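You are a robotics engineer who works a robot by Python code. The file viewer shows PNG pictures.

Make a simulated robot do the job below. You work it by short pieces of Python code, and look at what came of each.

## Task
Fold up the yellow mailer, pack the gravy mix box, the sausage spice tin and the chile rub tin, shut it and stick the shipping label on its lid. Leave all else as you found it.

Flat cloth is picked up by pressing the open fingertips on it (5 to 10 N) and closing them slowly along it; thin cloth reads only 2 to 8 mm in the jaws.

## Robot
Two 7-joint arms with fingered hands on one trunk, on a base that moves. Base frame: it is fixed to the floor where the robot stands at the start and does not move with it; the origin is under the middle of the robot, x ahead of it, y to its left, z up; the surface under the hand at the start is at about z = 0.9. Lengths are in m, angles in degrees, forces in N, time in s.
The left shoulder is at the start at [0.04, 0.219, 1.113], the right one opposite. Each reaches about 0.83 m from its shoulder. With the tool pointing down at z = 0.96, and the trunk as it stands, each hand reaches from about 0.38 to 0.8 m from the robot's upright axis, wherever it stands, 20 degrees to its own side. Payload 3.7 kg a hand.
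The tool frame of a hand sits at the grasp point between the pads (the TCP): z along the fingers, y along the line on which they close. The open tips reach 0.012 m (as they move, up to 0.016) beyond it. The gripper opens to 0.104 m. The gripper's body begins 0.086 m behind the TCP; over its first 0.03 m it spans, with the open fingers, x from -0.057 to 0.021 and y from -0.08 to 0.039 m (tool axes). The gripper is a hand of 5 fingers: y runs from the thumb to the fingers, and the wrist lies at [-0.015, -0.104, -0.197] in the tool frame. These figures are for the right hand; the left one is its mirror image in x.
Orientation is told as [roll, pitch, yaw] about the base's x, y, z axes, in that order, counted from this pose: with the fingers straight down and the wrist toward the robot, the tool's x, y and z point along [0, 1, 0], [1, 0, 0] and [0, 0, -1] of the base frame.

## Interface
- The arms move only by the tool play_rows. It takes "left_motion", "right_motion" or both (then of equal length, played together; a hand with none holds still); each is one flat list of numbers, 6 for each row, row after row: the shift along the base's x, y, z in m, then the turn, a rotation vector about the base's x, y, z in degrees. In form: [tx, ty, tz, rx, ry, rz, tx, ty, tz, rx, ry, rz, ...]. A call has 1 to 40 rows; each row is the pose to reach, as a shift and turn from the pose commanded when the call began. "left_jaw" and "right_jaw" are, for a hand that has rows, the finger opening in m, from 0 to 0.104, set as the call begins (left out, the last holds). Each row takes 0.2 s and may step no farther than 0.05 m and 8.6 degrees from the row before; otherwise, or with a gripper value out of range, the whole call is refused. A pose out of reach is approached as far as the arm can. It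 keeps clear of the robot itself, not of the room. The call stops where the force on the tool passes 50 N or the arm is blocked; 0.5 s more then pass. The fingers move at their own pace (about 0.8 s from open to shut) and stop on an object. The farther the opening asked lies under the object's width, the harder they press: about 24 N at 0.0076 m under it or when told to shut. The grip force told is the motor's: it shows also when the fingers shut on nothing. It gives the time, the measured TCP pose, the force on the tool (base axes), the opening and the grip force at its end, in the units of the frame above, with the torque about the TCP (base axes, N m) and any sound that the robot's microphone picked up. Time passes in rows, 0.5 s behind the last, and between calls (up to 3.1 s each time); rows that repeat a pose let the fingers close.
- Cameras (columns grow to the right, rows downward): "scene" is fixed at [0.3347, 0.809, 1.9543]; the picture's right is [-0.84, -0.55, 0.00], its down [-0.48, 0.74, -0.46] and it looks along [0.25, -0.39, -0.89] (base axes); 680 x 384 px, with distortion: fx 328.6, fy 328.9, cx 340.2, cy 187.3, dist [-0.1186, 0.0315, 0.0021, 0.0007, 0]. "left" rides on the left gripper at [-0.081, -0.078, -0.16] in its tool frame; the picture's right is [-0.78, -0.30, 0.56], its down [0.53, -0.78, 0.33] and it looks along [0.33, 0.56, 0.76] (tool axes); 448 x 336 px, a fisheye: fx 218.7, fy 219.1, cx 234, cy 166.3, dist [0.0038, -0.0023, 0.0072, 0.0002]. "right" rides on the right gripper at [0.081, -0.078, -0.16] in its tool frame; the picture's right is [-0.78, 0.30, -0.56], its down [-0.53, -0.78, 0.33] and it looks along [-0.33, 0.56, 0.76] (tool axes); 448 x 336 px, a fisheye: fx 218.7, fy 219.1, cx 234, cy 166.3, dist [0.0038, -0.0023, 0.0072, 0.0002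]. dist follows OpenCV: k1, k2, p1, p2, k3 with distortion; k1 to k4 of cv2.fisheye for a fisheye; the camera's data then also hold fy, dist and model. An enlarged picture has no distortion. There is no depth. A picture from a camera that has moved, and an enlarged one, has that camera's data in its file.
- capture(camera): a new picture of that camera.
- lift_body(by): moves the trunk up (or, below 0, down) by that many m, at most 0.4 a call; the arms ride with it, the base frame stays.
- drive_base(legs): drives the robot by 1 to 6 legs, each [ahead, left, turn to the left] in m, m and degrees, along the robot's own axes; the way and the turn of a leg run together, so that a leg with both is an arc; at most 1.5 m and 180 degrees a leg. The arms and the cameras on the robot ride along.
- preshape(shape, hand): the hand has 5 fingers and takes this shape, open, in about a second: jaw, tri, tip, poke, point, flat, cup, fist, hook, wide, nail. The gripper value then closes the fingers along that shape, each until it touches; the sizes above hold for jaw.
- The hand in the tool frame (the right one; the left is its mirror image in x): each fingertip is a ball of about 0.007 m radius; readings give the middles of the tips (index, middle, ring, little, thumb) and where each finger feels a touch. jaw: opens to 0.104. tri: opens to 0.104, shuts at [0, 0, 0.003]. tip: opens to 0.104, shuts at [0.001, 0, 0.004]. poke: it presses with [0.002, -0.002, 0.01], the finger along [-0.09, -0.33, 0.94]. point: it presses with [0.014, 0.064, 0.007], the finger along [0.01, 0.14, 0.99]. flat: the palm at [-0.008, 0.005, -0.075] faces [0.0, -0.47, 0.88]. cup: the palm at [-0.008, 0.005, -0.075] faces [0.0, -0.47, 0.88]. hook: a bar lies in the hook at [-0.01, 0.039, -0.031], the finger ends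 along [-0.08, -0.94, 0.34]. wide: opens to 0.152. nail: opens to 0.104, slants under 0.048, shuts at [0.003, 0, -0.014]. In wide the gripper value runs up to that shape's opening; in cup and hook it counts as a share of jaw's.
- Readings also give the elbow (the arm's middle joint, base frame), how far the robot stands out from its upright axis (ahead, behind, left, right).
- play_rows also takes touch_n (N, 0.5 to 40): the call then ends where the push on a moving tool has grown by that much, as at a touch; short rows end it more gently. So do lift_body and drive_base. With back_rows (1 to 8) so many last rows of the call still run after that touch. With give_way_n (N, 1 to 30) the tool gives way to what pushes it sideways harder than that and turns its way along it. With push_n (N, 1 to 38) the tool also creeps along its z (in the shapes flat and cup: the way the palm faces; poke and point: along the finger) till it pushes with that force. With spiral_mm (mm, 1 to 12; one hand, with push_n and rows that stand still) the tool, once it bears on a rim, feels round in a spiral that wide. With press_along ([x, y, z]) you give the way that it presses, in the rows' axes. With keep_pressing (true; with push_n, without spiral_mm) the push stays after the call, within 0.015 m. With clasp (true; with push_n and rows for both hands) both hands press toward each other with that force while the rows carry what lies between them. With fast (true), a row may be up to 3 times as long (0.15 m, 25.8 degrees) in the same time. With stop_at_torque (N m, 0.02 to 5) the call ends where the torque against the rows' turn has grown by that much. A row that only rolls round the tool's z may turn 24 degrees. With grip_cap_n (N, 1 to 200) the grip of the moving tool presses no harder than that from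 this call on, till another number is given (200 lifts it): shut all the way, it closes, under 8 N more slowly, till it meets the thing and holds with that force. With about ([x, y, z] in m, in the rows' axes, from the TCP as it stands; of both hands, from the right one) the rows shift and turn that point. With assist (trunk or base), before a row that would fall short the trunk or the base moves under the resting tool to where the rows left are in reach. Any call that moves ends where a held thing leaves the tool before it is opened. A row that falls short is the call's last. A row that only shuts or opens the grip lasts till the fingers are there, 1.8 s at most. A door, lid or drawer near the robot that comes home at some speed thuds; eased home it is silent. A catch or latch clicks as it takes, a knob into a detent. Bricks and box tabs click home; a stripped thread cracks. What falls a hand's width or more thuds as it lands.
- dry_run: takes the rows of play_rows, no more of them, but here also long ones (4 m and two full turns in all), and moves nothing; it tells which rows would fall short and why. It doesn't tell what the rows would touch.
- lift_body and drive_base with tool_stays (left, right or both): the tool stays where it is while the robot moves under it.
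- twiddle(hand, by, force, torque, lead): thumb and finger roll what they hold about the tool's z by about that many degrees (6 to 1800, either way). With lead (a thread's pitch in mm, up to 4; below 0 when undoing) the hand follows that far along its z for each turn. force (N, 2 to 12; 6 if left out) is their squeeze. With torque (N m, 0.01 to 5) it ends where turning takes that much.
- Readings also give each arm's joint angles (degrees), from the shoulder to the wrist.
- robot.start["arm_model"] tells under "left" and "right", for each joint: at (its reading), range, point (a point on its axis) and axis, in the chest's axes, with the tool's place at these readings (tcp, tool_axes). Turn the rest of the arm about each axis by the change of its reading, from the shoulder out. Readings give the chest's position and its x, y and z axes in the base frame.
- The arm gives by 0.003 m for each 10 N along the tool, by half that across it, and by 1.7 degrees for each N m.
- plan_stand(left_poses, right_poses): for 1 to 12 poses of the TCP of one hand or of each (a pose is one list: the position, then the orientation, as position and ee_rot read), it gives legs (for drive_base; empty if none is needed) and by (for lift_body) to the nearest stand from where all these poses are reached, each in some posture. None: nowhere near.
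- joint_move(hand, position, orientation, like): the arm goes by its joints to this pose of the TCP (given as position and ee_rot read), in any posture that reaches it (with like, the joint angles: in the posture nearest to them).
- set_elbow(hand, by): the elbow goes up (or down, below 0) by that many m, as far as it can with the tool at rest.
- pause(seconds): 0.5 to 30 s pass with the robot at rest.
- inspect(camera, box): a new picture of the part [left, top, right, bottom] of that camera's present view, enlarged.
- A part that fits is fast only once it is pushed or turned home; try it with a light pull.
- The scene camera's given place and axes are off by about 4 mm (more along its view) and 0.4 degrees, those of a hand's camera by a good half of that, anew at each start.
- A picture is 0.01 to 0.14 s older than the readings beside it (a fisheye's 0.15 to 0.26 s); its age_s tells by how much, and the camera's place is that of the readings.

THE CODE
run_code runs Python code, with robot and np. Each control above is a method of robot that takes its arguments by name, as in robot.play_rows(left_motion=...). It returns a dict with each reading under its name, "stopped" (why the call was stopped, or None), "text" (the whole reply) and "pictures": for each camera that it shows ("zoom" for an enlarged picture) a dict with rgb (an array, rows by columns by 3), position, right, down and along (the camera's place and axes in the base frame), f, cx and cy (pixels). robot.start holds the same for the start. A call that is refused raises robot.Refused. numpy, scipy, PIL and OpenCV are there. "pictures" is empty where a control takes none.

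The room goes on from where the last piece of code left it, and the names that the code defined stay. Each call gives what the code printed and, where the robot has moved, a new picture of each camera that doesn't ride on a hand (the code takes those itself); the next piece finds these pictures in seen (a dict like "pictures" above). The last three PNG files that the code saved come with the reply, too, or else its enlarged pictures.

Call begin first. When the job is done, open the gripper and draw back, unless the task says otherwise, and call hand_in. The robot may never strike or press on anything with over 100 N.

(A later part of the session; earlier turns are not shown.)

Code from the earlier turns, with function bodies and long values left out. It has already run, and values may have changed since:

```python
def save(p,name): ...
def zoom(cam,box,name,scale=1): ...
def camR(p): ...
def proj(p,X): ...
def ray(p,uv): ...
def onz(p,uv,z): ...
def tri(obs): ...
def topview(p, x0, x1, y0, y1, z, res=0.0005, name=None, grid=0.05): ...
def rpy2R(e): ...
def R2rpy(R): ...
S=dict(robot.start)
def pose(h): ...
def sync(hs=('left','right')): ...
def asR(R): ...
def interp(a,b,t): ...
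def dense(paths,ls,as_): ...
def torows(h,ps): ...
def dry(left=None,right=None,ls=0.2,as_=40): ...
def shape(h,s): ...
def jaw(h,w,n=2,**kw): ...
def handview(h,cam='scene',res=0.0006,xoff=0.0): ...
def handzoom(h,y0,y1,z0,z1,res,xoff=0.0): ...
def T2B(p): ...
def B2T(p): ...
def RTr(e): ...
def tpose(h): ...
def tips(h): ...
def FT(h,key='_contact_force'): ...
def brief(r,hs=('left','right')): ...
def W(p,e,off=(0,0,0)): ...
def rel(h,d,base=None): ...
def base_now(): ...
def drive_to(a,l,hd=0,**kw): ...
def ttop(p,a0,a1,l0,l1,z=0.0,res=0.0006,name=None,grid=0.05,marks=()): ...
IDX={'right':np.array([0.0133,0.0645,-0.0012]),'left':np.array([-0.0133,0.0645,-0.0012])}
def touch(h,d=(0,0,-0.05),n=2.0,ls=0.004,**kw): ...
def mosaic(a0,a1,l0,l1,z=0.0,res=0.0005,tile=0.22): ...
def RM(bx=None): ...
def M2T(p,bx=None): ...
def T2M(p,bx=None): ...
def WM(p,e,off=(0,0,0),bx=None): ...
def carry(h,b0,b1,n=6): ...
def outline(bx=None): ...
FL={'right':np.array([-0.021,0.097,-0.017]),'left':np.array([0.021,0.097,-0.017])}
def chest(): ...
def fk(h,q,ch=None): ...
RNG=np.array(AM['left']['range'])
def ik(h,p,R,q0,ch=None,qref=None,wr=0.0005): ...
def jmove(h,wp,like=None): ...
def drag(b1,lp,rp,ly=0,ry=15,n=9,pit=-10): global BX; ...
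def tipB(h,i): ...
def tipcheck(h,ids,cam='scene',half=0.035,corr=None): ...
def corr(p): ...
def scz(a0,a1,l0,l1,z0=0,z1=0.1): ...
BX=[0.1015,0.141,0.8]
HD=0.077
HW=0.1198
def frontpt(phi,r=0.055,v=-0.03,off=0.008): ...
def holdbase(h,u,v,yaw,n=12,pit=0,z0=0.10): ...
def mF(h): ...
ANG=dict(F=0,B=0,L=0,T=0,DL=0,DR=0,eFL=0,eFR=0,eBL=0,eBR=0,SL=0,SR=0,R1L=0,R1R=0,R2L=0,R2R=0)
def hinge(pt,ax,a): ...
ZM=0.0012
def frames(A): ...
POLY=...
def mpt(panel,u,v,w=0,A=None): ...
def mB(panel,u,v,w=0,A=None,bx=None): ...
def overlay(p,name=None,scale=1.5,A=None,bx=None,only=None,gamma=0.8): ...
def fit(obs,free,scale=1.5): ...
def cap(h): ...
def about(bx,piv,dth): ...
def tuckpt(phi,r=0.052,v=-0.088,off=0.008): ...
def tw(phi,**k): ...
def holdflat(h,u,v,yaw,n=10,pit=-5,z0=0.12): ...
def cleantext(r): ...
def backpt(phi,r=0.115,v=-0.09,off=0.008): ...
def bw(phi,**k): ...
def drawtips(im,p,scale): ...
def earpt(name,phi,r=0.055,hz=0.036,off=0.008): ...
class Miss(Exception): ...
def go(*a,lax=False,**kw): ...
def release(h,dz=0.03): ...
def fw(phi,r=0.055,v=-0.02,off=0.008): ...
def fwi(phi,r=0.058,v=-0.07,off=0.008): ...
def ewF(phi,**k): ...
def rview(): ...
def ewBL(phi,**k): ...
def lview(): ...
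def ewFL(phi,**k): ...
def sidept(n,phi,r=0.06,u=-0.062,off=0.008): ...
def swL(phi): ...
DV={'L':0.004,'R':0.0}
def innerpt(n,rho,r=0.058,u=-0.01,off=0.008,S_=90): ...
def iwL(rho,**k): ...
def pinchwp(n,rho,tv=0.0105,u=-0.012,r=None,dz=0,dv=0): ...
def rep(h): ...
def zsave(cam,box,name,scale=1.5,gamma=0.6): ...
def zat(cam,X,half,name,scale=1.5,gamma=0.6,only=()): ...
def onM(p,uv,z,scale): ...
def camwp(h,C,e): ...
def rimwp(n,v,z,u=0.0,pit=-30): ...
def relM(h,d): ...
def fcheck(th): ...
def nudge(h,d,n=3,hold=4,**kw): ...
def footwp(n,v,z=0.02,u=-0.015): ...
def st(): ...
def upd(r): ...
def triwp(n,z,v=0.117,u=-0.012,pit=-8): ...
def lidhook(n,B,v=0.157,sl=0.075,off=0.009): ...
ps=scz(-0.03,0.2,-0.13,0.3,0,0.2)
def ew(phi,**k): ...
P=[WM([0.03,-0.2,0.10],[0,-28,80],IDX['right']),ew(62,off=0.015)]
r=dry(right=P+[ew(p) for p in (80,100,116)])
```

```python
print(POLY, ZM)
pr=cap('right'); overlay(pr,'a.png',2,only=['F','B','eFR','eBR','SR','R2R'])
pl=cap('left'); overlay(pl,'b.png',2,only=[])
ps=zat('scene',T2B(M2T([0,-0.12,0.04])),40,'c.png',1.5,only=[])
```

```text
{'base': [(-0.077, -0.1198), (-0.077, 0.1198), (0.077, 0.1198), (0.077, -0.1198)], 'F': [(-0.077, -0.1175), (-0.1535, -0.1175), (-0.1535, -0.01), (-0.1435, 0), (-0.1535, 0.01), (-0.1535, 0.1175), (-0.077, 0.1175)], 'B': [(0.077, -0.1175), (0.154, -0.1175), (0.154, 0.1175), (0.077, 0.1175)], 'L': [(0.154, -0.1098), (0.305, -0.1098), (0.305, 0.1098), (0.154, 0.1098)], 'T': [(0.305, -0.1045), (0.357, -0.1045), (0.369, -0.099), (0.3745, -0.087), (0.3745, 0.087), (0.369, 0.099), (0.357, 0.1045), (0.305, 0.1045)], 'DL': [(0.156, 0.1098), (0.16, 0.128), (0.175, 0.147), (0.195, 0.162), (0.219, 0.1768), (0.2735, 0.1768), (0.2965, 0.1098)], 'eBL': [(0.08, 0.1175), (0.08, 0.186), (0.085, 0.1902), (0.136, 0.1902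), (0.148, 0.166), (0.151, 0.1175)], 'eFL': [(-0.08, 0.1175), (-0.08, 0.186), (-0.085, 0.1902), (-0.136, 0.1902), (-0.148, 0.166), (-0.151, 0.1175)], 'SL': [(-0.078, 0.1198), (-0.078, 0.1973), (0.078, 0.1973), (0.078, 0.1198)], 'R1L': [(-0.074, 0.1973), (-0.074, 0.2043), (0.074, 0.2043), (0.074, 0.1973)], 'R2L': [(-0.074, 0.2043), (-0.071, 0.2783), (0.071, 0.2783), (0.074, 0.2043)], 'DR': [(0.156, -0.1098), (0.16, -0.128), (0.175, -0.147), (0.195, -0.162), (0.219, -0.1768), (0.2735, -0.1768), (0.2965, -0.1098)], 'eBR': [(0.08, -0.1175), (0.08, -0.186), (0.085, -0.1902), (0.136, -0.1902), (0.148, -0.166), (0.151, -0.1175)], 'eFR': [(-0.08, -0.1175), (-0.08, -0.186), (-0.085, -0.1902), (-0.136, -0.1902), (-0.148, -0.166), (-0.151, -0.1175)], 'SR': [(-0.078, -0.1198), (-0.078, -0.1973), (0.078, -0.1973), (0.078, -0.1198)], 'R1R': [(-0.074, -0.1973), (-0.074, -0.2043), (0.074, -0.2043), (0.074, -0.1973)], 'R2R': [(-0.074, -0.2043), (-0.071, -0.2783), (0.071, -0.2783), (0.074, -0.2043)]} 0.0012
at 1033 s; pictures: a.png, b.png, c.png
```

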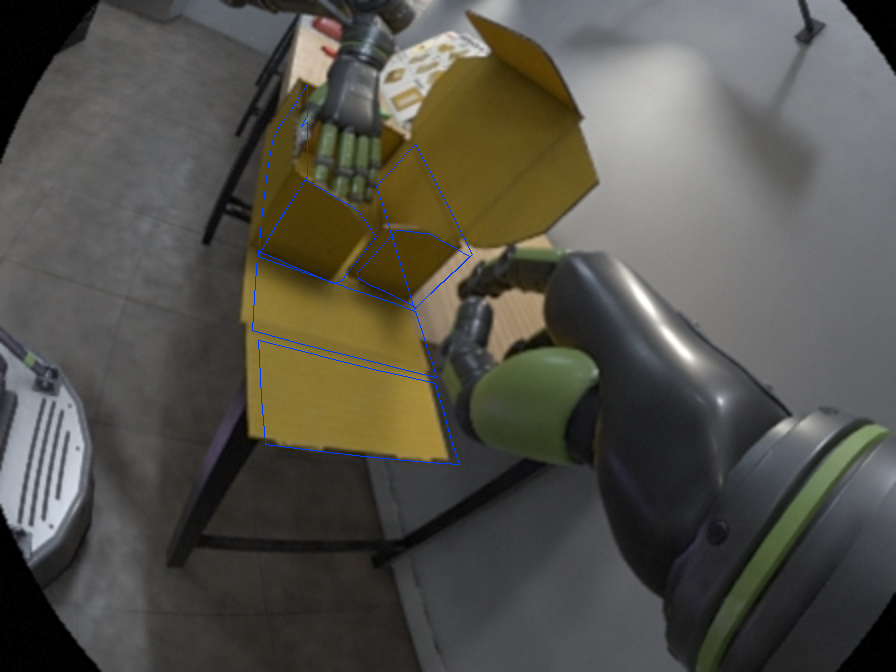

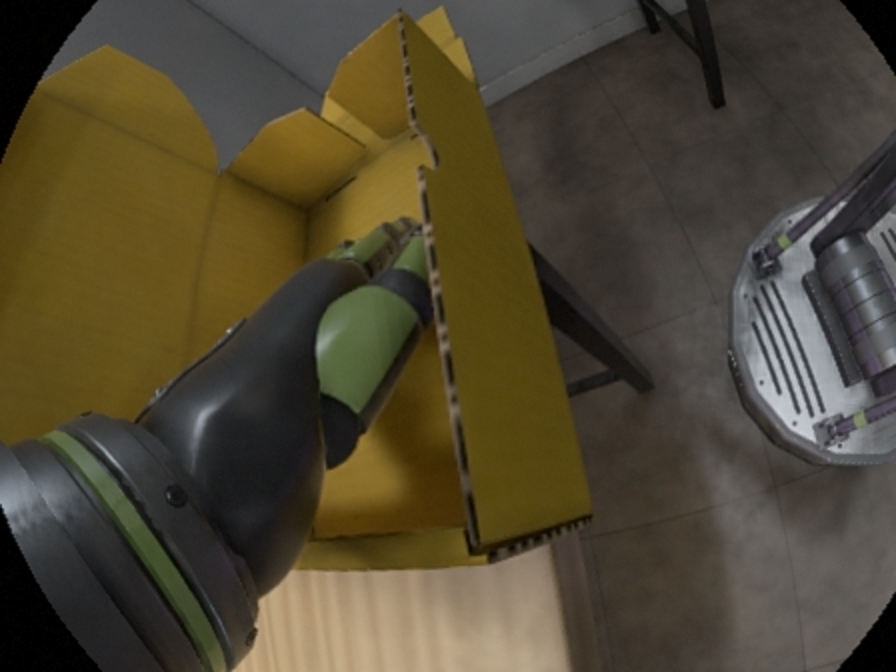

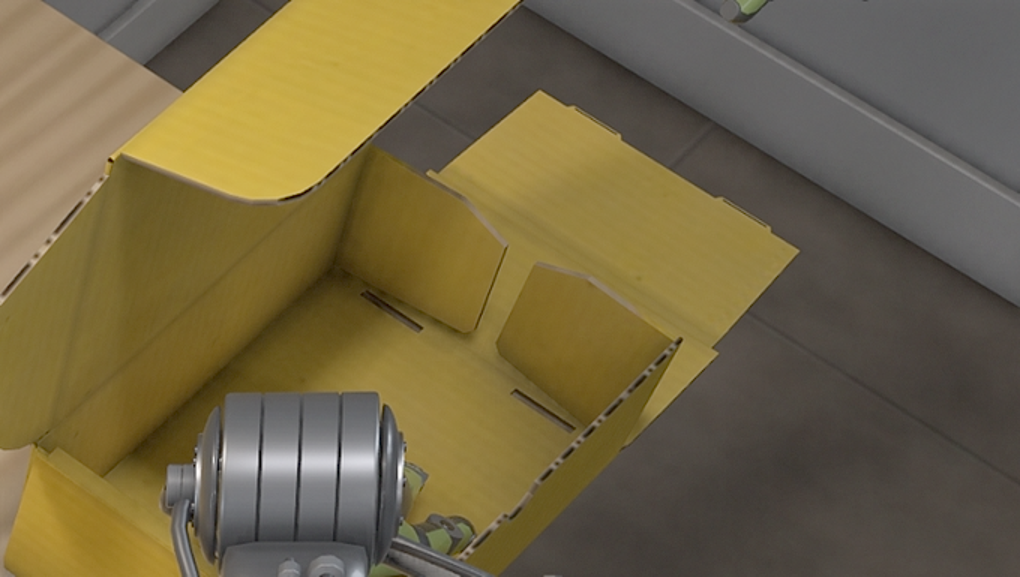

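```python
obs=[(ps,'R2R',0.071,-0.2783,(540,91)),(ps,'R2R',-0.071,-0.2783,(799,251)),(ps,'SR',0.078,-0.1973,(428,172)),(ps,'SR',-0.078,-0.1973,(718,352)),
(ps,'F',-0.1535,-0.1175,(680,340)),(ps,'B',0.154,-0.1175,(371,147)),(ps,'eBR',0.136,-0.1902,(507,245)),(ps,'eFR',-0.136,-0.1902,(537,263))]
fit(obs,['a','l','t','F','B','eBR','eFR'])
overlay(ps,'c.png',1.5,only=['base','F','B','eFR','eBR','SR','R2R','SL','R1L'])
```

```text
{'a': 0.0528, 'l': 0.1458, 't': 0.3273, 'F': 92.1069, 'B': 84.8934, 'eBR': 87.5318, 'eFR': 80.2839} res mm [-0.6, -0.1, -1.0, -0.9, 1.1, 1.3, -1.0, 1.7, 0.2, -0.8, 0.4, -2.3, 0.5, 0.5, 0.5, 0.8]
at 1033 s; pictures: c.png
```

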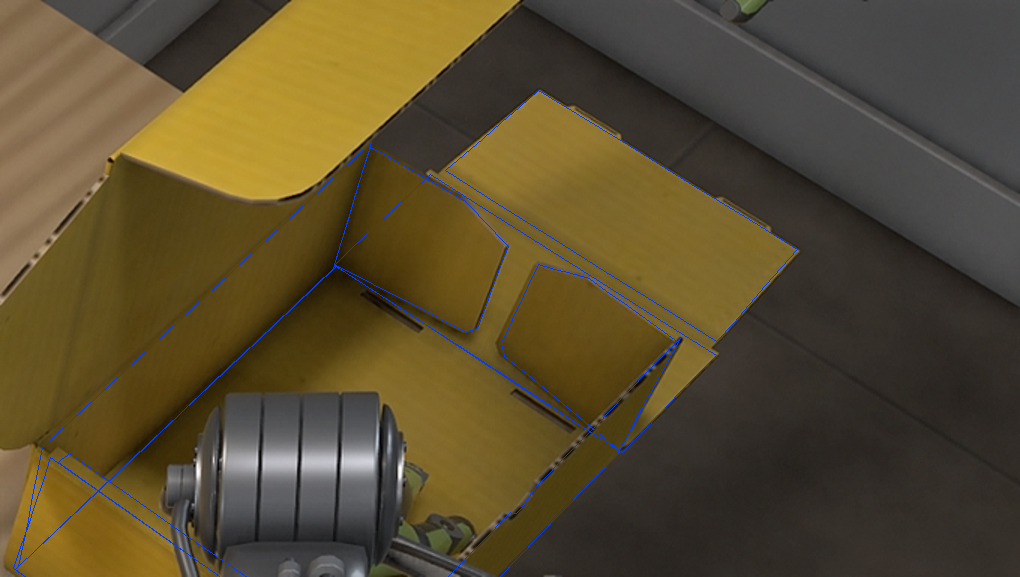

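```python
dry(right=[ewF(55,off=0.02),ewF(80),ewF(112)])
print(T2M(tips('right')[0]), earpt('eFR',55,off=0.02), earpt('eFR',80), earpt('eFR',112))
print(base_now(), S['right_joint angles'])
```

```text
every row is in reach
right fingertips at the last pose, as now bent (base frame): [[0.364, -0.187, 0.935], [0.354, -0.277, 0.951], [0.367, -0.288, 0.954], [0.377, -0.294, 0.959], [0.346, -0.223, 0.943]]
[-0.0025315  -0.24906336  0.1201    ] [-0.04211735 -0.16542974  0.03594105] [-0.02293692 -0.13492911  0.03523541] [-0.02172102 -0.10431411  0.03519068]
(np.float64(-0.4037647128608183), np.float64(0.12495821961128065), -0.5) [97.5, 80.1, -112.6, 100.9, -26.6, 42.8, 98.0]
at 1033 s; pictures: scene
```

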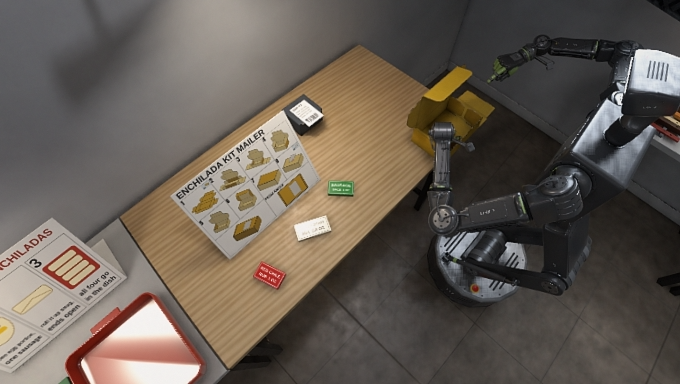

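```python
go(right=[ewF(55,off=0.02,hz=0.06),ewF(65,off=0.012),ewF(76)],ls=0.02)
st()
go(right=[ewF(90),ewF(100),ewF(110)],ls=0.004,hold=3)
st()
pl=cap('left'); overlay(pl,'b.png',2,only=[])
ps=zat('scene',T2B(M2T([0,-0.12,0.04])),40,'c.png',1.5,only=[])
```

```text
left_touch: [-, [0.0103, 0.1066, -0.0162], -, -, -]
right p [0.0147, -0.0472, 0.0056] r [0.1, -28.1, 63.2] F [0.6, 0.4, -0.1] idx [0.027, 0.0081, 0.0353] w 0.0959 g 0.1
L [-0.31, -0.14, 12.02] R [-0.16, -0.02, 0.18] [-0.0266 -0.1375  0.0353] [ 0.0016 -0.0296  0.0074]
    left_touch: [-, [0.0096, 0.1068, -0.0155], -, -, -] | right_touch: [[0.0175, 0.0679, 0.0056], -, -, -, -]
right p [0.0339, -0.0167, 0.0055] r [-0.1, -28.2, 80.2] F [0.8, 0.4, -0.6] idx [0.0305, 0.0406, 0.035] w 0.0959 g 0.1
L [-0.28, -0.7, 12.46] R [0.65, -0.3, 0.0] [-0.0229 -0.105   0.035 ] [ 0.0025 -0.0303  0.008 ]
at 1039 s; pictures: scene, b.png, c.png
```

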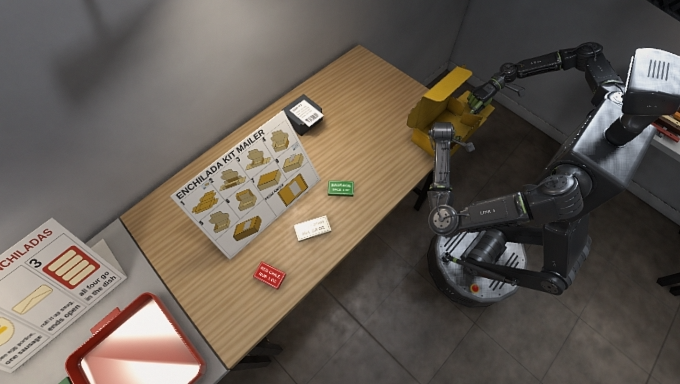

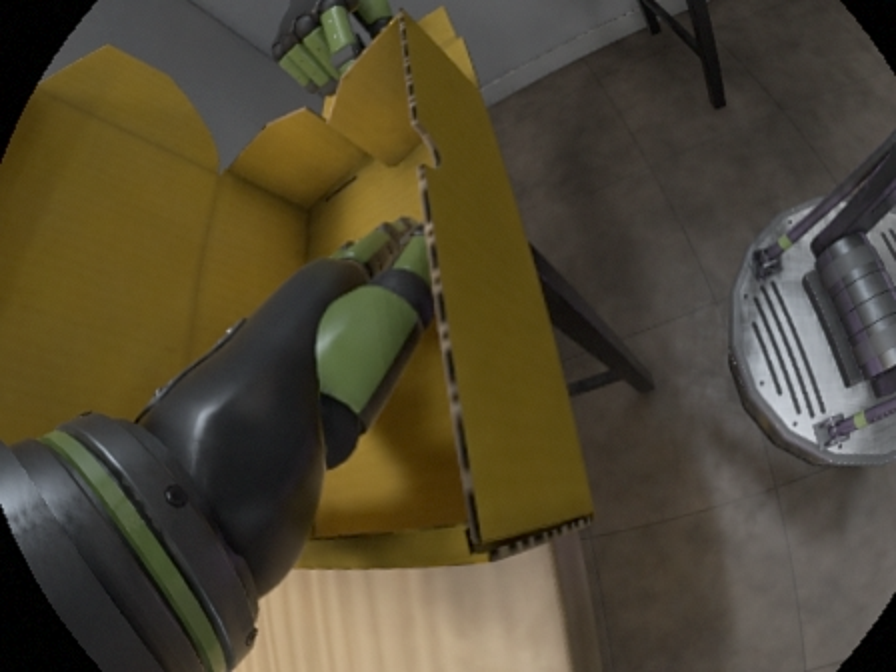

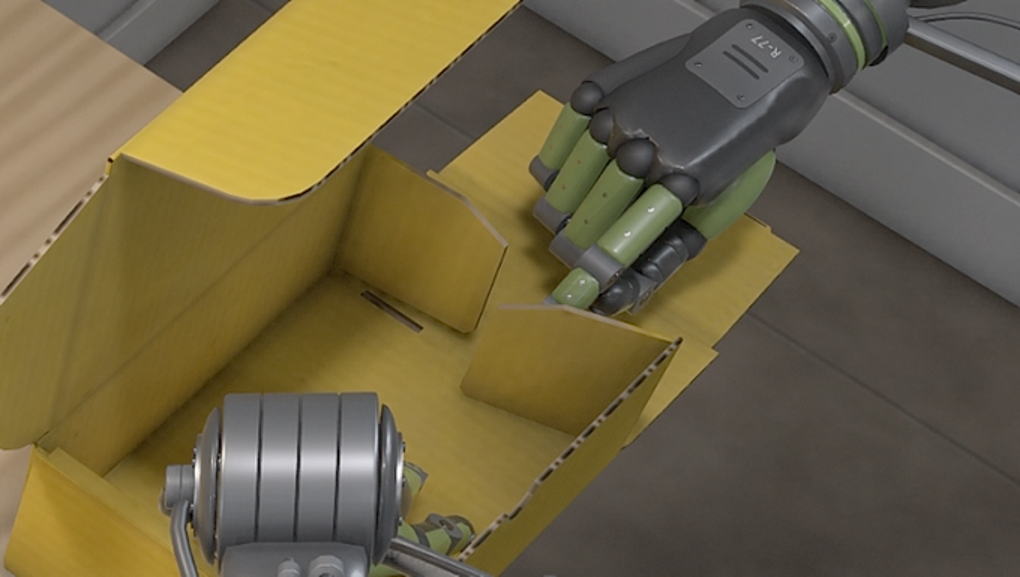

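```python
go(right=[ewF(117)],ls=0.004,hold=2,quiet=True)
upd(robot.pause(seconds=9)); st()
go(right=[ewF(100),ewF(80),ewF(62,off=0.015)],ls=0.008,quiet=True)
go(right=[WM([-0.05,-0.25,0.12],[0,-45,45],IDX['right'])])
ps=zat('scene',T2B(M2T([0,-0.12,0.04])),40,'c.png',1.5,only=['eFR','eBR','F','B'],gamma=0.6)
```

```text
L [-0.37, -0.32, 12.48] R [0.21, -0.62, -0.03] [-0.0257 -0.1014  0.0321] [ 0.0028 -0.0306  0.0074]
    left_touch: [-, [0.0101, 0.1062, -0.0155], -, -, -]
right p [-0.0189, -0.1457, 0.0735] r [-0.3, -44.9, 45.3] F [-0.7, 0.5, 0.2] idx [0.0024, -0.1055, 0.1191] w 0.0958 g 0.0
at 1053 s; pictures: scene, c.png
```

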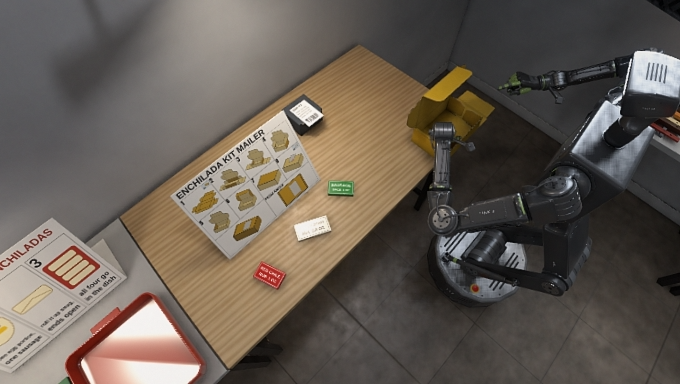

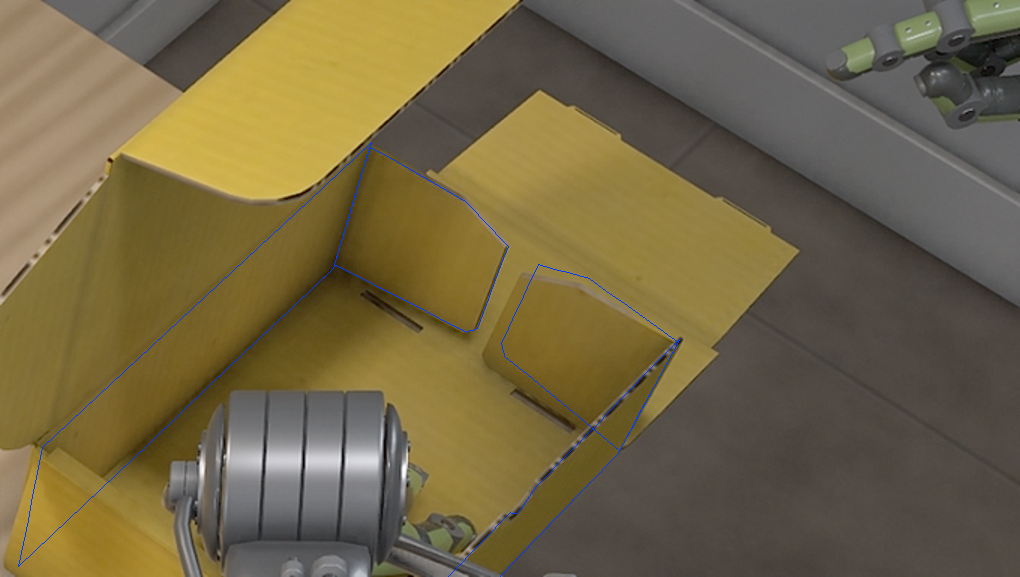

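```python
ANG['eFR']=90
def swR(phi,d=(0,0,0)):
    u=np.interp(phi,[0,15,60],[-0.062,-0.062,-0.03])
    return WM(sidept('R',phi,u=u)+np.array(d),[0,np.interp(phi,[0,20,50,90],[-68,-64,-52,-40]),np.interp(phi,[0,20,50,90],[30,35,52,70])],IDX['right'])
def iwR(rho,**k): return WM(innerpt('R',rho,**k),[0,np.interp(rho,[0,45,90,115],[-40,-22,-4,25]),75],IDX['right'])
dry(right=[swR(0,(-0.05,-0.03,0.06)),swR(0,(-0.05,-0.03,-0.012)),swR(0,(0,0,-0.012)),swR(0),swR(20),swR(50),swR(88),iwR(0,r=0.03),iwR(45,r=0.03),iwR(90),iwR(120)])
print(S['right_joint angles'],RNG.tolist())
```

```text
every row is in reach
right fingertips at the last pose, as now bent (base frame): [[0.385, -0.146, 0.96], [0.387, -0.191, 1.041], [0.401, -0.199, 1.047], [0.413, -0.202, 1.052], [0.373, -0.16, 0.998]]
[33.2, 96.2, -72.0, 121.6, 44.9, 29.7, 22.1] [[-66.0, 170.0], [-23.0, 147.0], [-147.0, 147.0], [2.0, 144.0], [-164.0, 164.0], [-115.0, 115.0], [-172.0, 172.0]]
at 1053 s; pictures: scene
```

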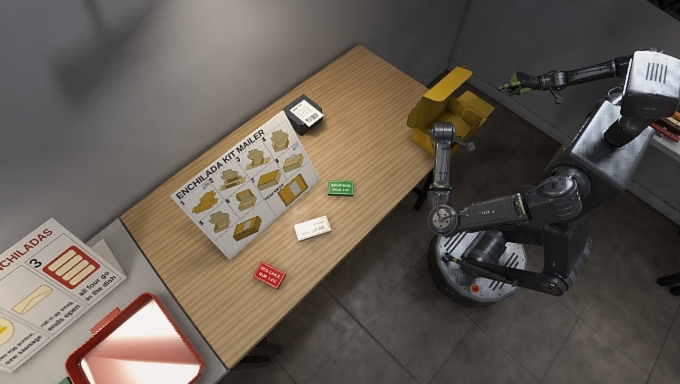

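```python
go(right=[swR(0,(-0.05,-0.03,0.06)),swR(0,(-0.05,-0.03,-0.012))],ls=0.025)
st()
go(right=[swR(0,(0,0,-0.012))],touch_n=3,ls=0.005)
st()
pr=cap('right'); overlay(pr,'a.png',2,only=[])
ps=zat('scene',T2B(M2T([-0.03,-0.16,0.02])),45,'c.png',1.5,only=[],gamma=0.6)
```

```text
left_touch: [-, [0.0113, 0.1058, -0.0156], -, -, -]
right p [-0.073, -0.0867, -0.0774] r [0.3, -67.9, 30.0] F [0.1, 0.4, 0.2] idx [-0.0604, -0.0643, -0.0184] w 0.0958 g 0.0
L [-0.37, -0.32, 12.48] R [0.21, -0.62, -0.03] [-0.1144 -0.2094 -0.0184] [ 0.0027 -0.0294  0.0088]
    left_touch: [-, [0.0103, 0.1068, -0.0154], -, -, -]
right p [-0.0227, -0.0562, -0.0773] r [0.2, -67.9, 30.1] F [0.5, 0.7, 0.5] idx [-0.0101, -0.0338, -0.0183] w 0.0958 g 0.1
L [-0.37, -0.32, 12.48] R [0.21, -0.62, -0.03] [-0.0639 -0.1792 -0.0183] [ 0.0015 -0.0293  0.0086]
at 1059 s; pictures: scene, a.png, c.png
```

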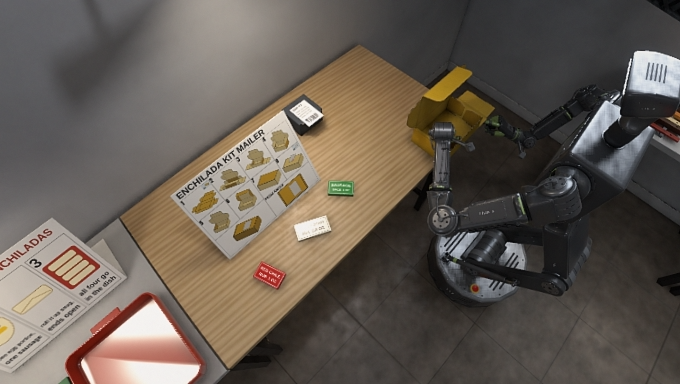

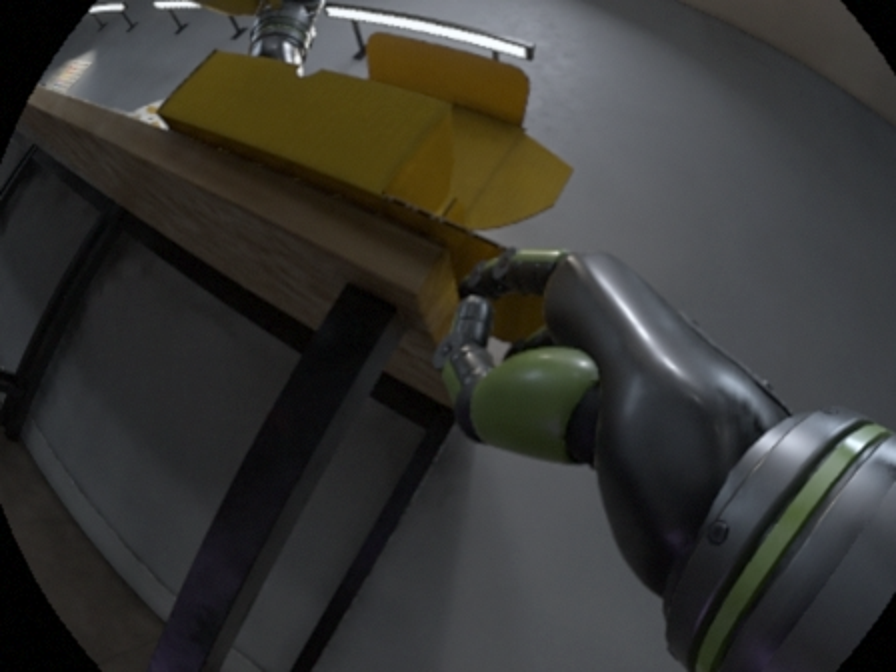

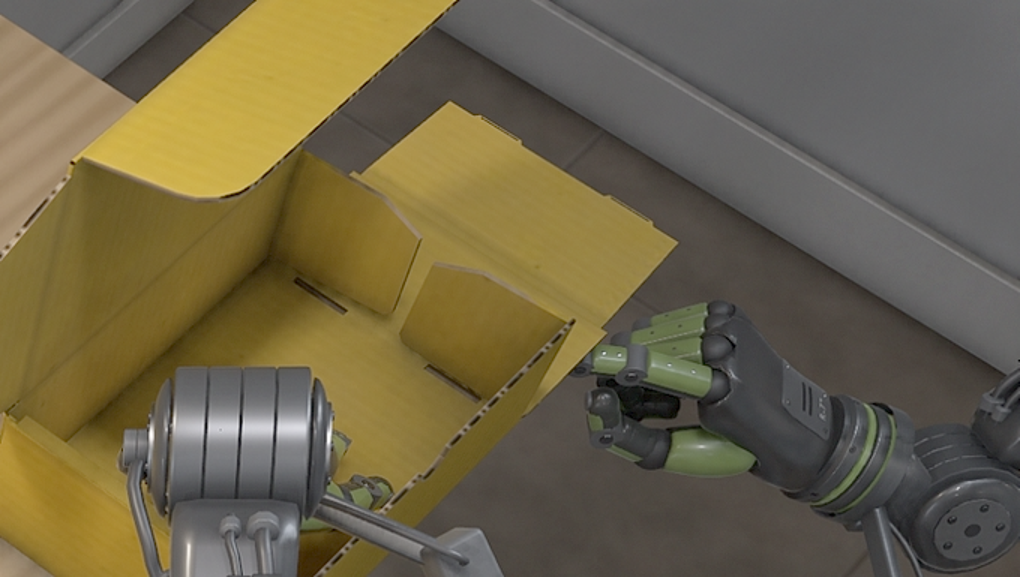

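```python
for ph in ([0,10,20],[30,40,50],[60,70,80]):
    go(right=[swR(p) for p in ph],ls=0.005,hold=2,quiet=True); print(ph[-1],end=' '); st()
    if np.linalg.norm(mF('right'))>7: break
pl=cap('left'); overlay(pl,'b.png',2,only=[])
ps=zat('scene',T2B(M2T([-0.0,-0.12,0.06])),45,'c.png',1.5,only=[],gamma=0.6)
```

```text
20 L [-0.03, -0.29, 12.26] R [0.31, 0.09, -2.03] [-0.0592 -0.1783  0.0138] [ 0.0005 -0.0285  0.007 ]
50 L [0.04, 0.31, 12.41] R [-0.71, -1.66, -1.56] [-0.0382 -0.1646  0.0392] [ 0.0022 -0.029   0.0089]
80 L [-0.27, 0.24, 12.5] R [0.33, -1.86, -1.09] [-0.0305 -0.1373  0.0598] [ 0.0023 -0.0296  0.0078]
at 1066 s; pictures: scene, b.png, c.png
```

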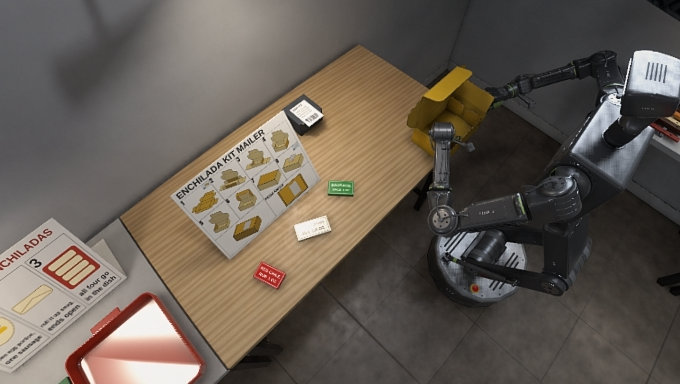

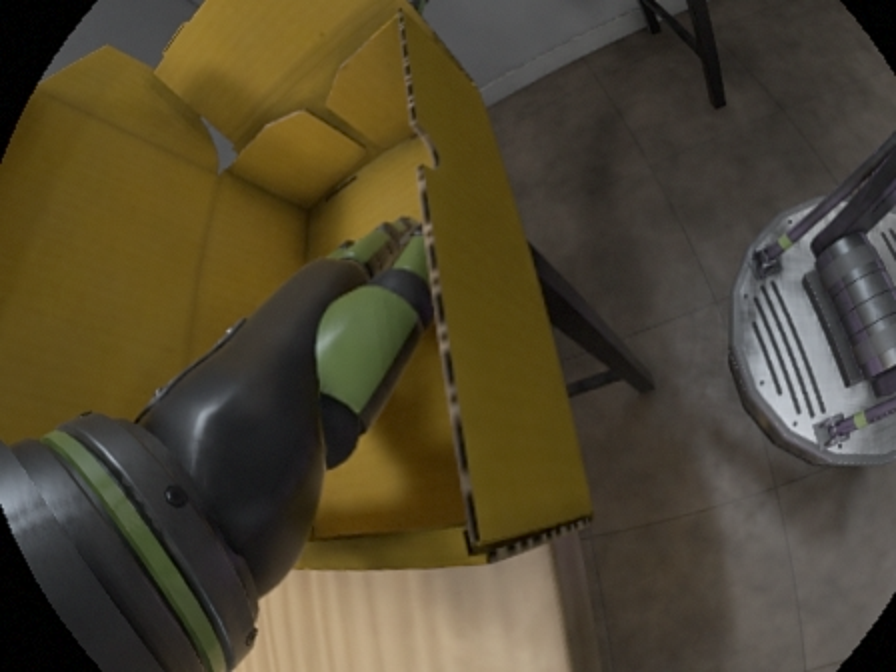

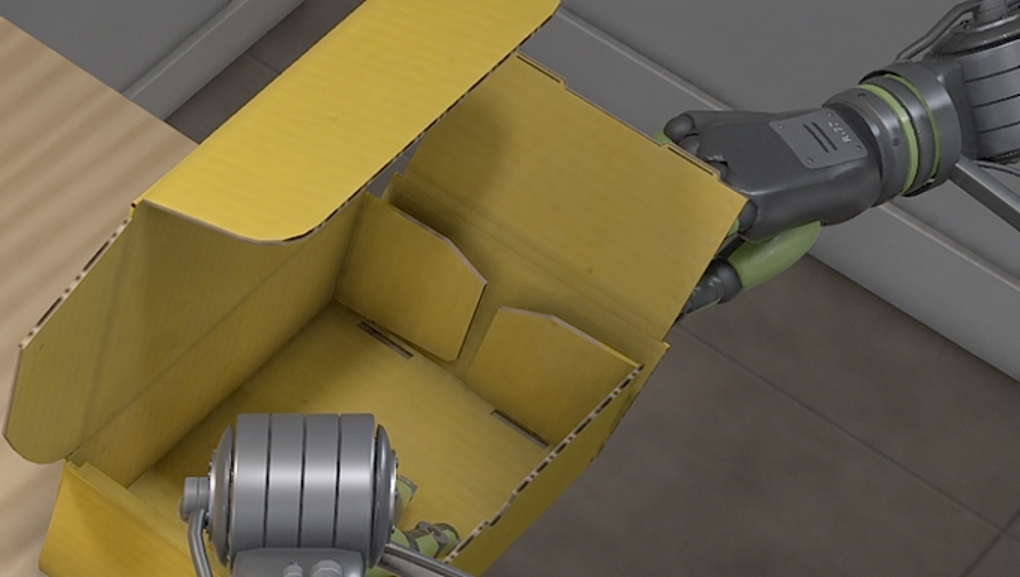

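```python
for ph in (84,87,89,91,93):
    go(right=[swR(ph)],ls=0.002,hold=3,quiet=True); print(ph,end=' '); st()
    if np.linalg.norm(mF('right'))>5: break
pl=cap('left'); overlay(pl,'b.png',2,only=[])
ps=zat('scene',T2B(M2T([-0.0,-0.12,0.06])),45,'c.png',1.5,only=[],gamma=0.6)
```

```text
84 L [-0.2, 0.66, 12.26] R [0.23, -1.62, 0.15] [-0.0314 -0.1347  0.0603] [ 0.0036 -0.0291  0.0088]
87 L [-0.03, 0.19, 12.44] R [-0.19, -1.65, 0.01] [-0.0323 -0.1308  0.0595] [ 0.0035 -0.0289  0.009 ]
89 L [-0.2, 0.39, 12.32] R [-0.27, -0.9, -0.4] [-0.0314 -0.1272  0.0599] [ 0.0032 -0.0286  0.006 ]
91 L [-0.35, 0.15, 12.57] R [0.1, -1.04, -0.32] [-0.0302 -0.1247  0.062 ] [ 0.0019 -0.0288  0.0079]
93 L [-0.35, 0.88, 12.57] R [0.36, -2.69, 0.16] [-0.0322 -0.1247  0.0616] [ 0.0023 -0.029   0.0072]
at 1072 s; pictures: scene, b.png, c.png
```

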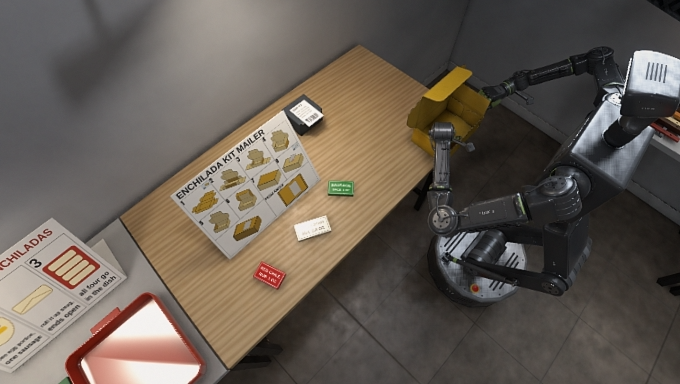

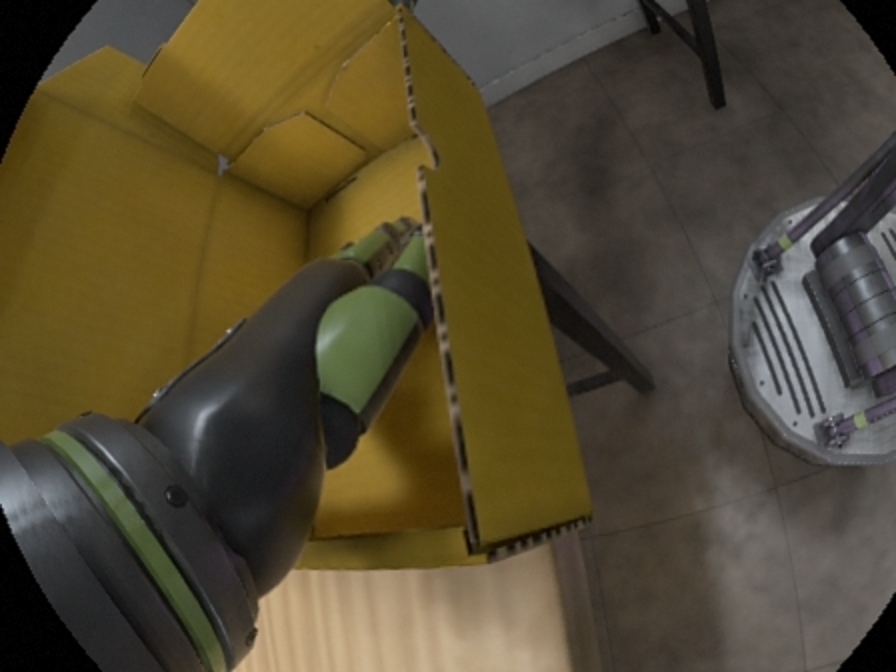

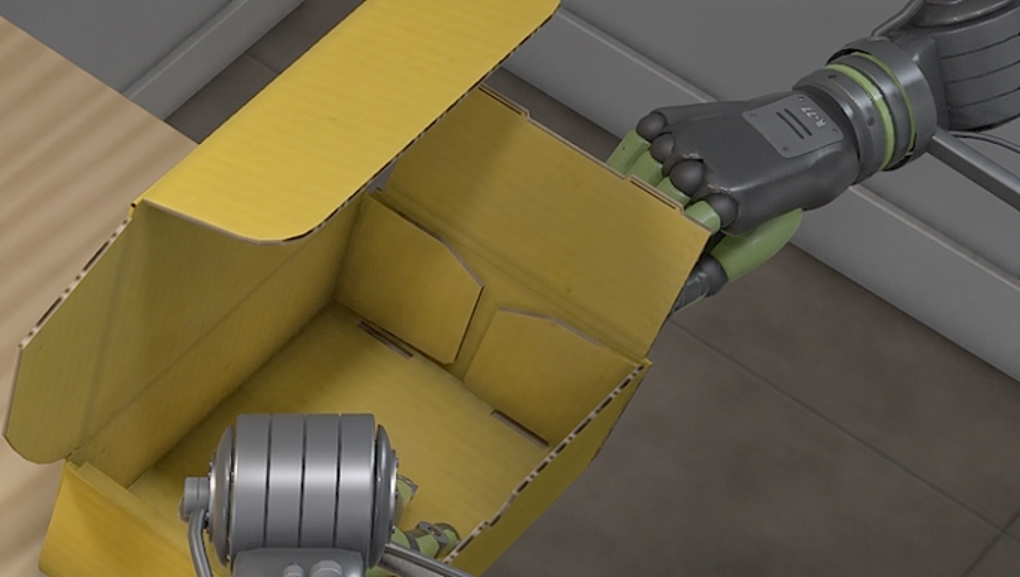

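```python
DV['R']=-0.002
upd(robot.pause(seconds=8)); st()
go(right=[iwR(0,r=0.005),iwR(0,r=0.03)],ls=0.008,hold=1,quiet=True); st()
for rh in ([12,25],[37,50],[62,75]):
    go(right=[iwR(x,r=0.033) for x in rh],ls=0.004,hold=3,quiet=True); print(rh[-1],end=' '); st()
    if np.linalg.norm(mF('right'))>10: break
pl=cap('left'); overlay(pl,'b.png',2,only=[])
ps=zat('scene',T2B(M2T([-0.0,-0.12,0.06])),45,'c.png',1.5,only=[],gamma=0.6)
```

```text
L [-0.29, 0.59, 12.72] R [0.36, -3.1, 0.12] [-0.0323 -0.1244  0.0615] [ 0.0031 -0.0289  0.0078]
L [-0.29, 0.59, 12.72] R [0.36, -3.1, 0.12] [-0.0134 -0.123   0.1162] [ 0.0031 -0.0288  0.0079]
25 L [0.23, -0.81, 12.62] R [-0.17, -2.96, -0.3] [-0.0127 -0.1095  0.1182] [ 0.0026 -0.0291  0.0073]
50 L [-0.09, -0.31, 12.38] R [0.68, -3.03, 1.41] [-0.0135 -0.0938  0.1139] [ 0.0024 -0.0304  0.0065]
75 L [-0.12, 0.2, 11.88] R [0.07, -1.88, 1.87] [-0.0131 -0.0816  0.1014] [ 0.002  -0.03    0.0064]
at 1088 s; pictures: scene, b.png, c.png
```

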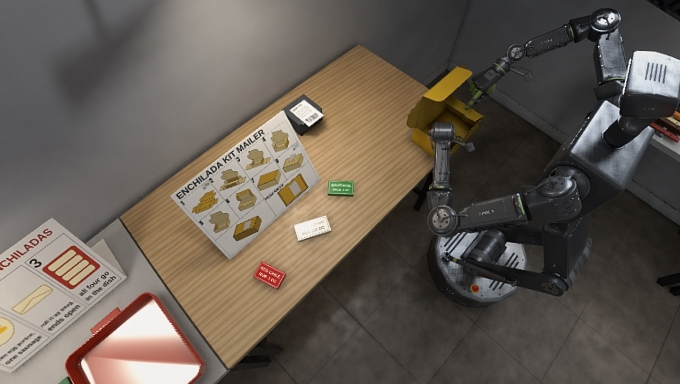

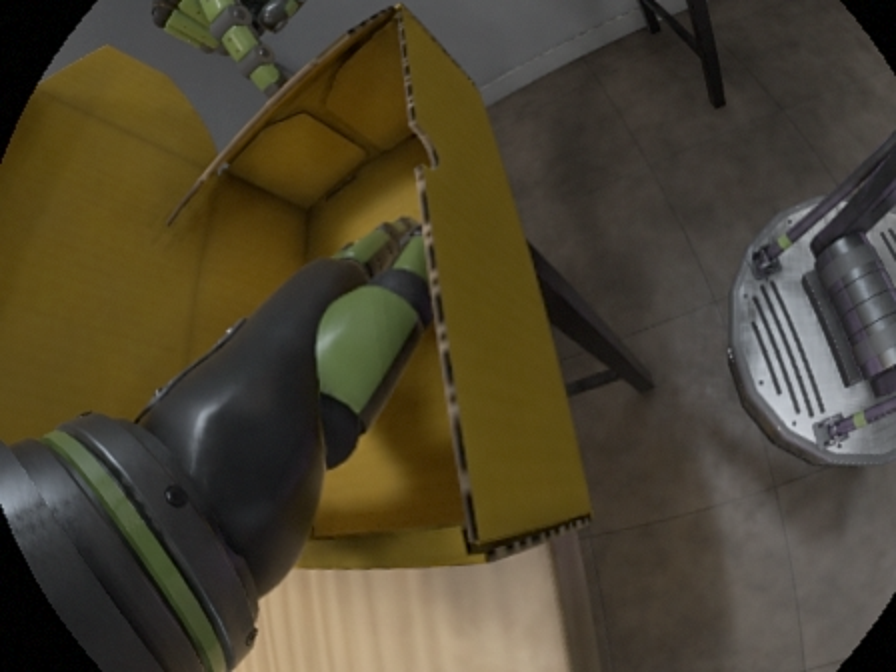

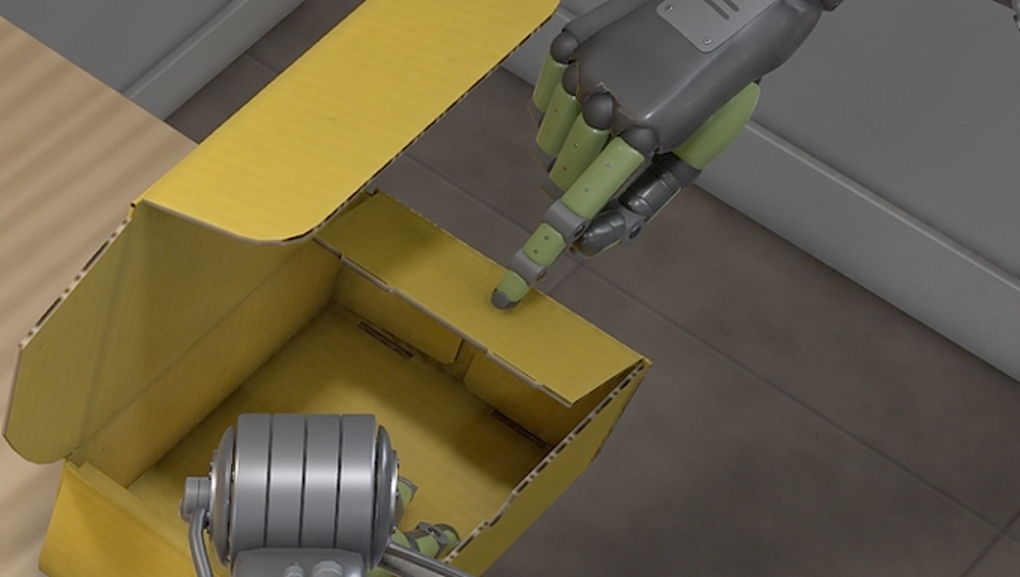

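```python
for rh,r_,u_ in ((83,0.036,-0.018),(90,0.04,-0.026),(100,0.046,-0.028),(110,0.052,-0.028),(120,0.056,-0.028)):
    go(right=[iwR(rh,r=r_,u=u_)],ls=0.004,hold=3,quiet=True); print(rh,end=' '); st()
    if np.linalg.norm(mF('right'))>10: break
pl=cap('left'); overlay(pl,'b.png',2,only=[])
ps=zat('scene',T2B(M2T([-0.0,-0.12,0.06])),45,'c.png',1.5,only=[],gamma=0.6)
```

```text
83 L [0.28, -0.9, 11.82] R [1.29, -0.15, 2.48] [-0.0212 -0.0768  0.0978] [ 0.0021 -0.0298  0.0083]
90 L [0.57, 0.17, 11.87] R [0.94, -1.03, 2.45] [-0.0276 -0.0725  0.0915] [ 0.0019 -0.0299  0.0072]
100 L [0.56, -0.57, 11.77] R [-0.12, -0.53, 1.58] [-0.0301 -0.0644  0.0839] [ 0.0023 -0.03    0.0074]
110 L [0.25, -0.77, 11.6] R [0.26, -0.37, 1.85] [-0.0305 -0.0592  0.0735] [ 0.0018 -0.0288  0.0082]
120 L [0.07, -0.65, 11.67] R [0.52, 0.17, 1.59] [-0.0311 -0.0578  0.0639] [ 0.0019 -0.0286  0.0082]
at 1094 s; pictures: scene, b.png, c.png
```

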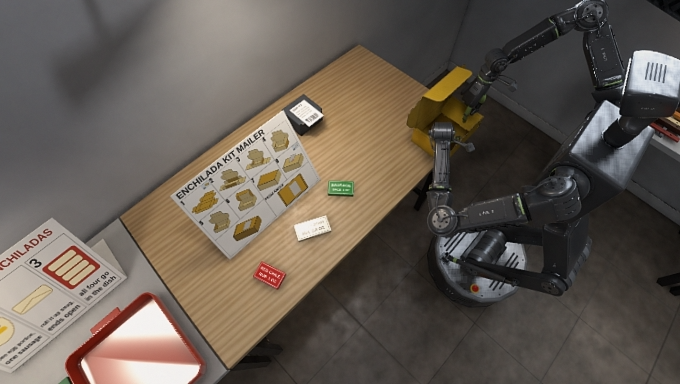

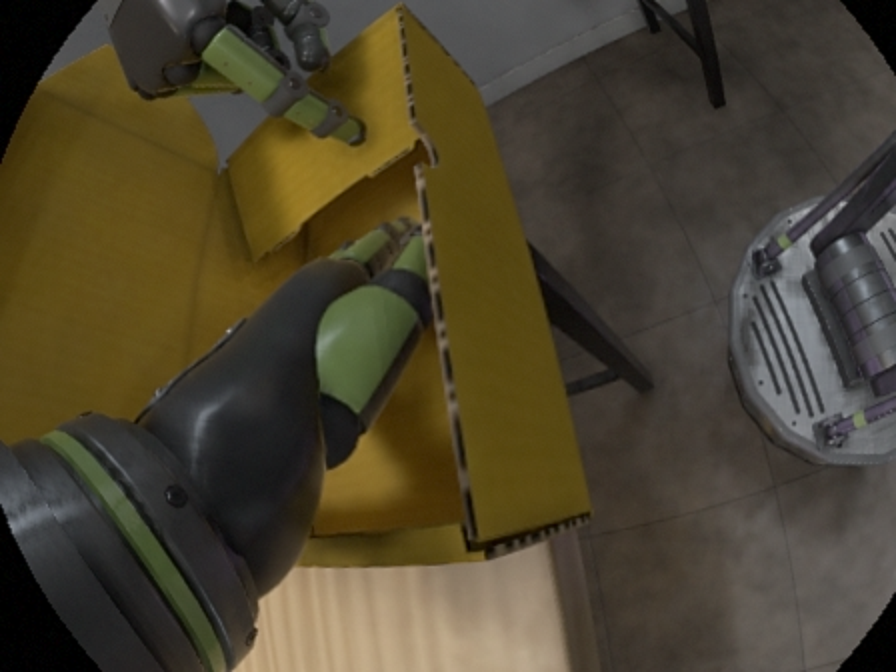

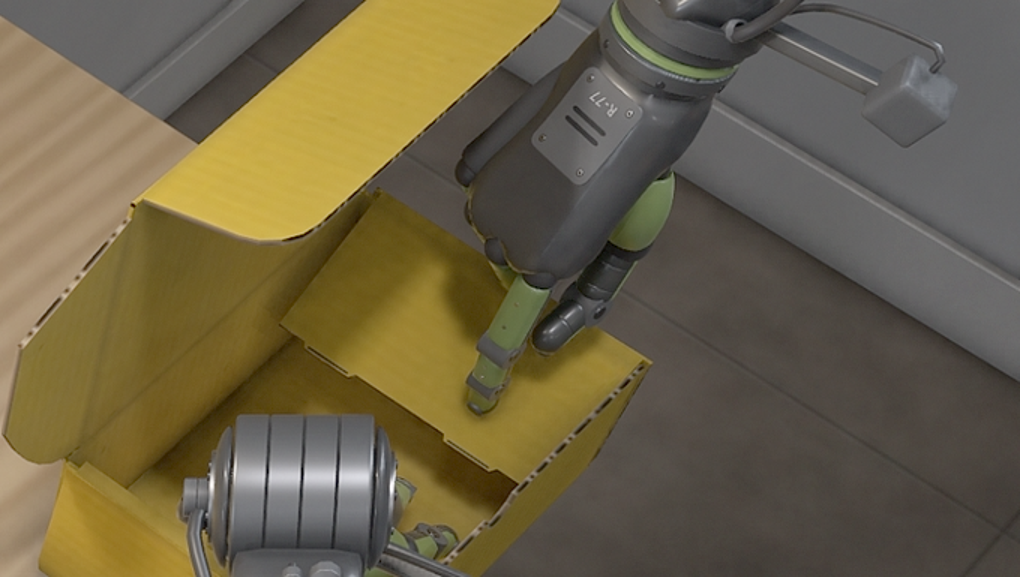

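```python
go(right=[iwR(125,r=0.056,u=-0.028)],ls=0.004,hold=2,quiet=True)
upd(robot.pause(seconds=10)); st()
go(right=[iwR(110,r=0.052,u=-0.028),iwR(90,r=0.045,u=-0.028,off=0.012),iwR(75,r=0.04,u=-0.028,off=0.035)],ls=0.012,quiet=True)
go(right=[WM([-0.03,-0.11,0.175],[0,-20,85],IDX['right'])],quiet=True)
st()
pl=cap('left'); overlay(pl,'b.png',2,only=[])
ps=zat('scene',T2B(M2T([-0.0,-0.12,0.06])),45,'c.png',1.5,only=[],gamma=0.6)
for rho in (90,105,118,128,137,147,156,164,172):
    wp,w,pit=pinchwp('R',rho); print(rho,T2M(B2T(wp[0])).round(4),round(w,4),round(pit,1))
```

```text
L [0.42, -1.24, 11.79] R [-0.23, 1.0, 1.42] [-0.031  -0.0603  0.0596] [ 0.002  -0.0289  0.0087]
L [0.42, -1.24, 11.79] R [-0.23, 1.0, 1.42] [-0.0294 -0.1081  0.177 ] [ 0.0032 -0.0289  0.0071]
90 [-0.012  -0.0933  0.0775] 0.0659 -24.9
105 [-0.012  -0.0927  0.0684] 0.0618 -16.1
118 [-0.012  -0.0938  0.0606] 0.0568 -8.6
128 [-0.012  -0.0956  0.0542] 0.0521 -4.1
137 [-0.012  -0.0981  0.0488] 0.0465 -1.1
147 [-0.012  -0.1016  0.043 ] 0.0393 0.4
156 [-0.012  -0.1052  0.0382] 0.0322 0.1
164 [-0.012  -0.1086  0.0351] 0.0254 0.3
172 [-0.012  -0.112   0.0332] 0.0185 1.3
at 1109 s; pictures: scene, b.png, c.png
```

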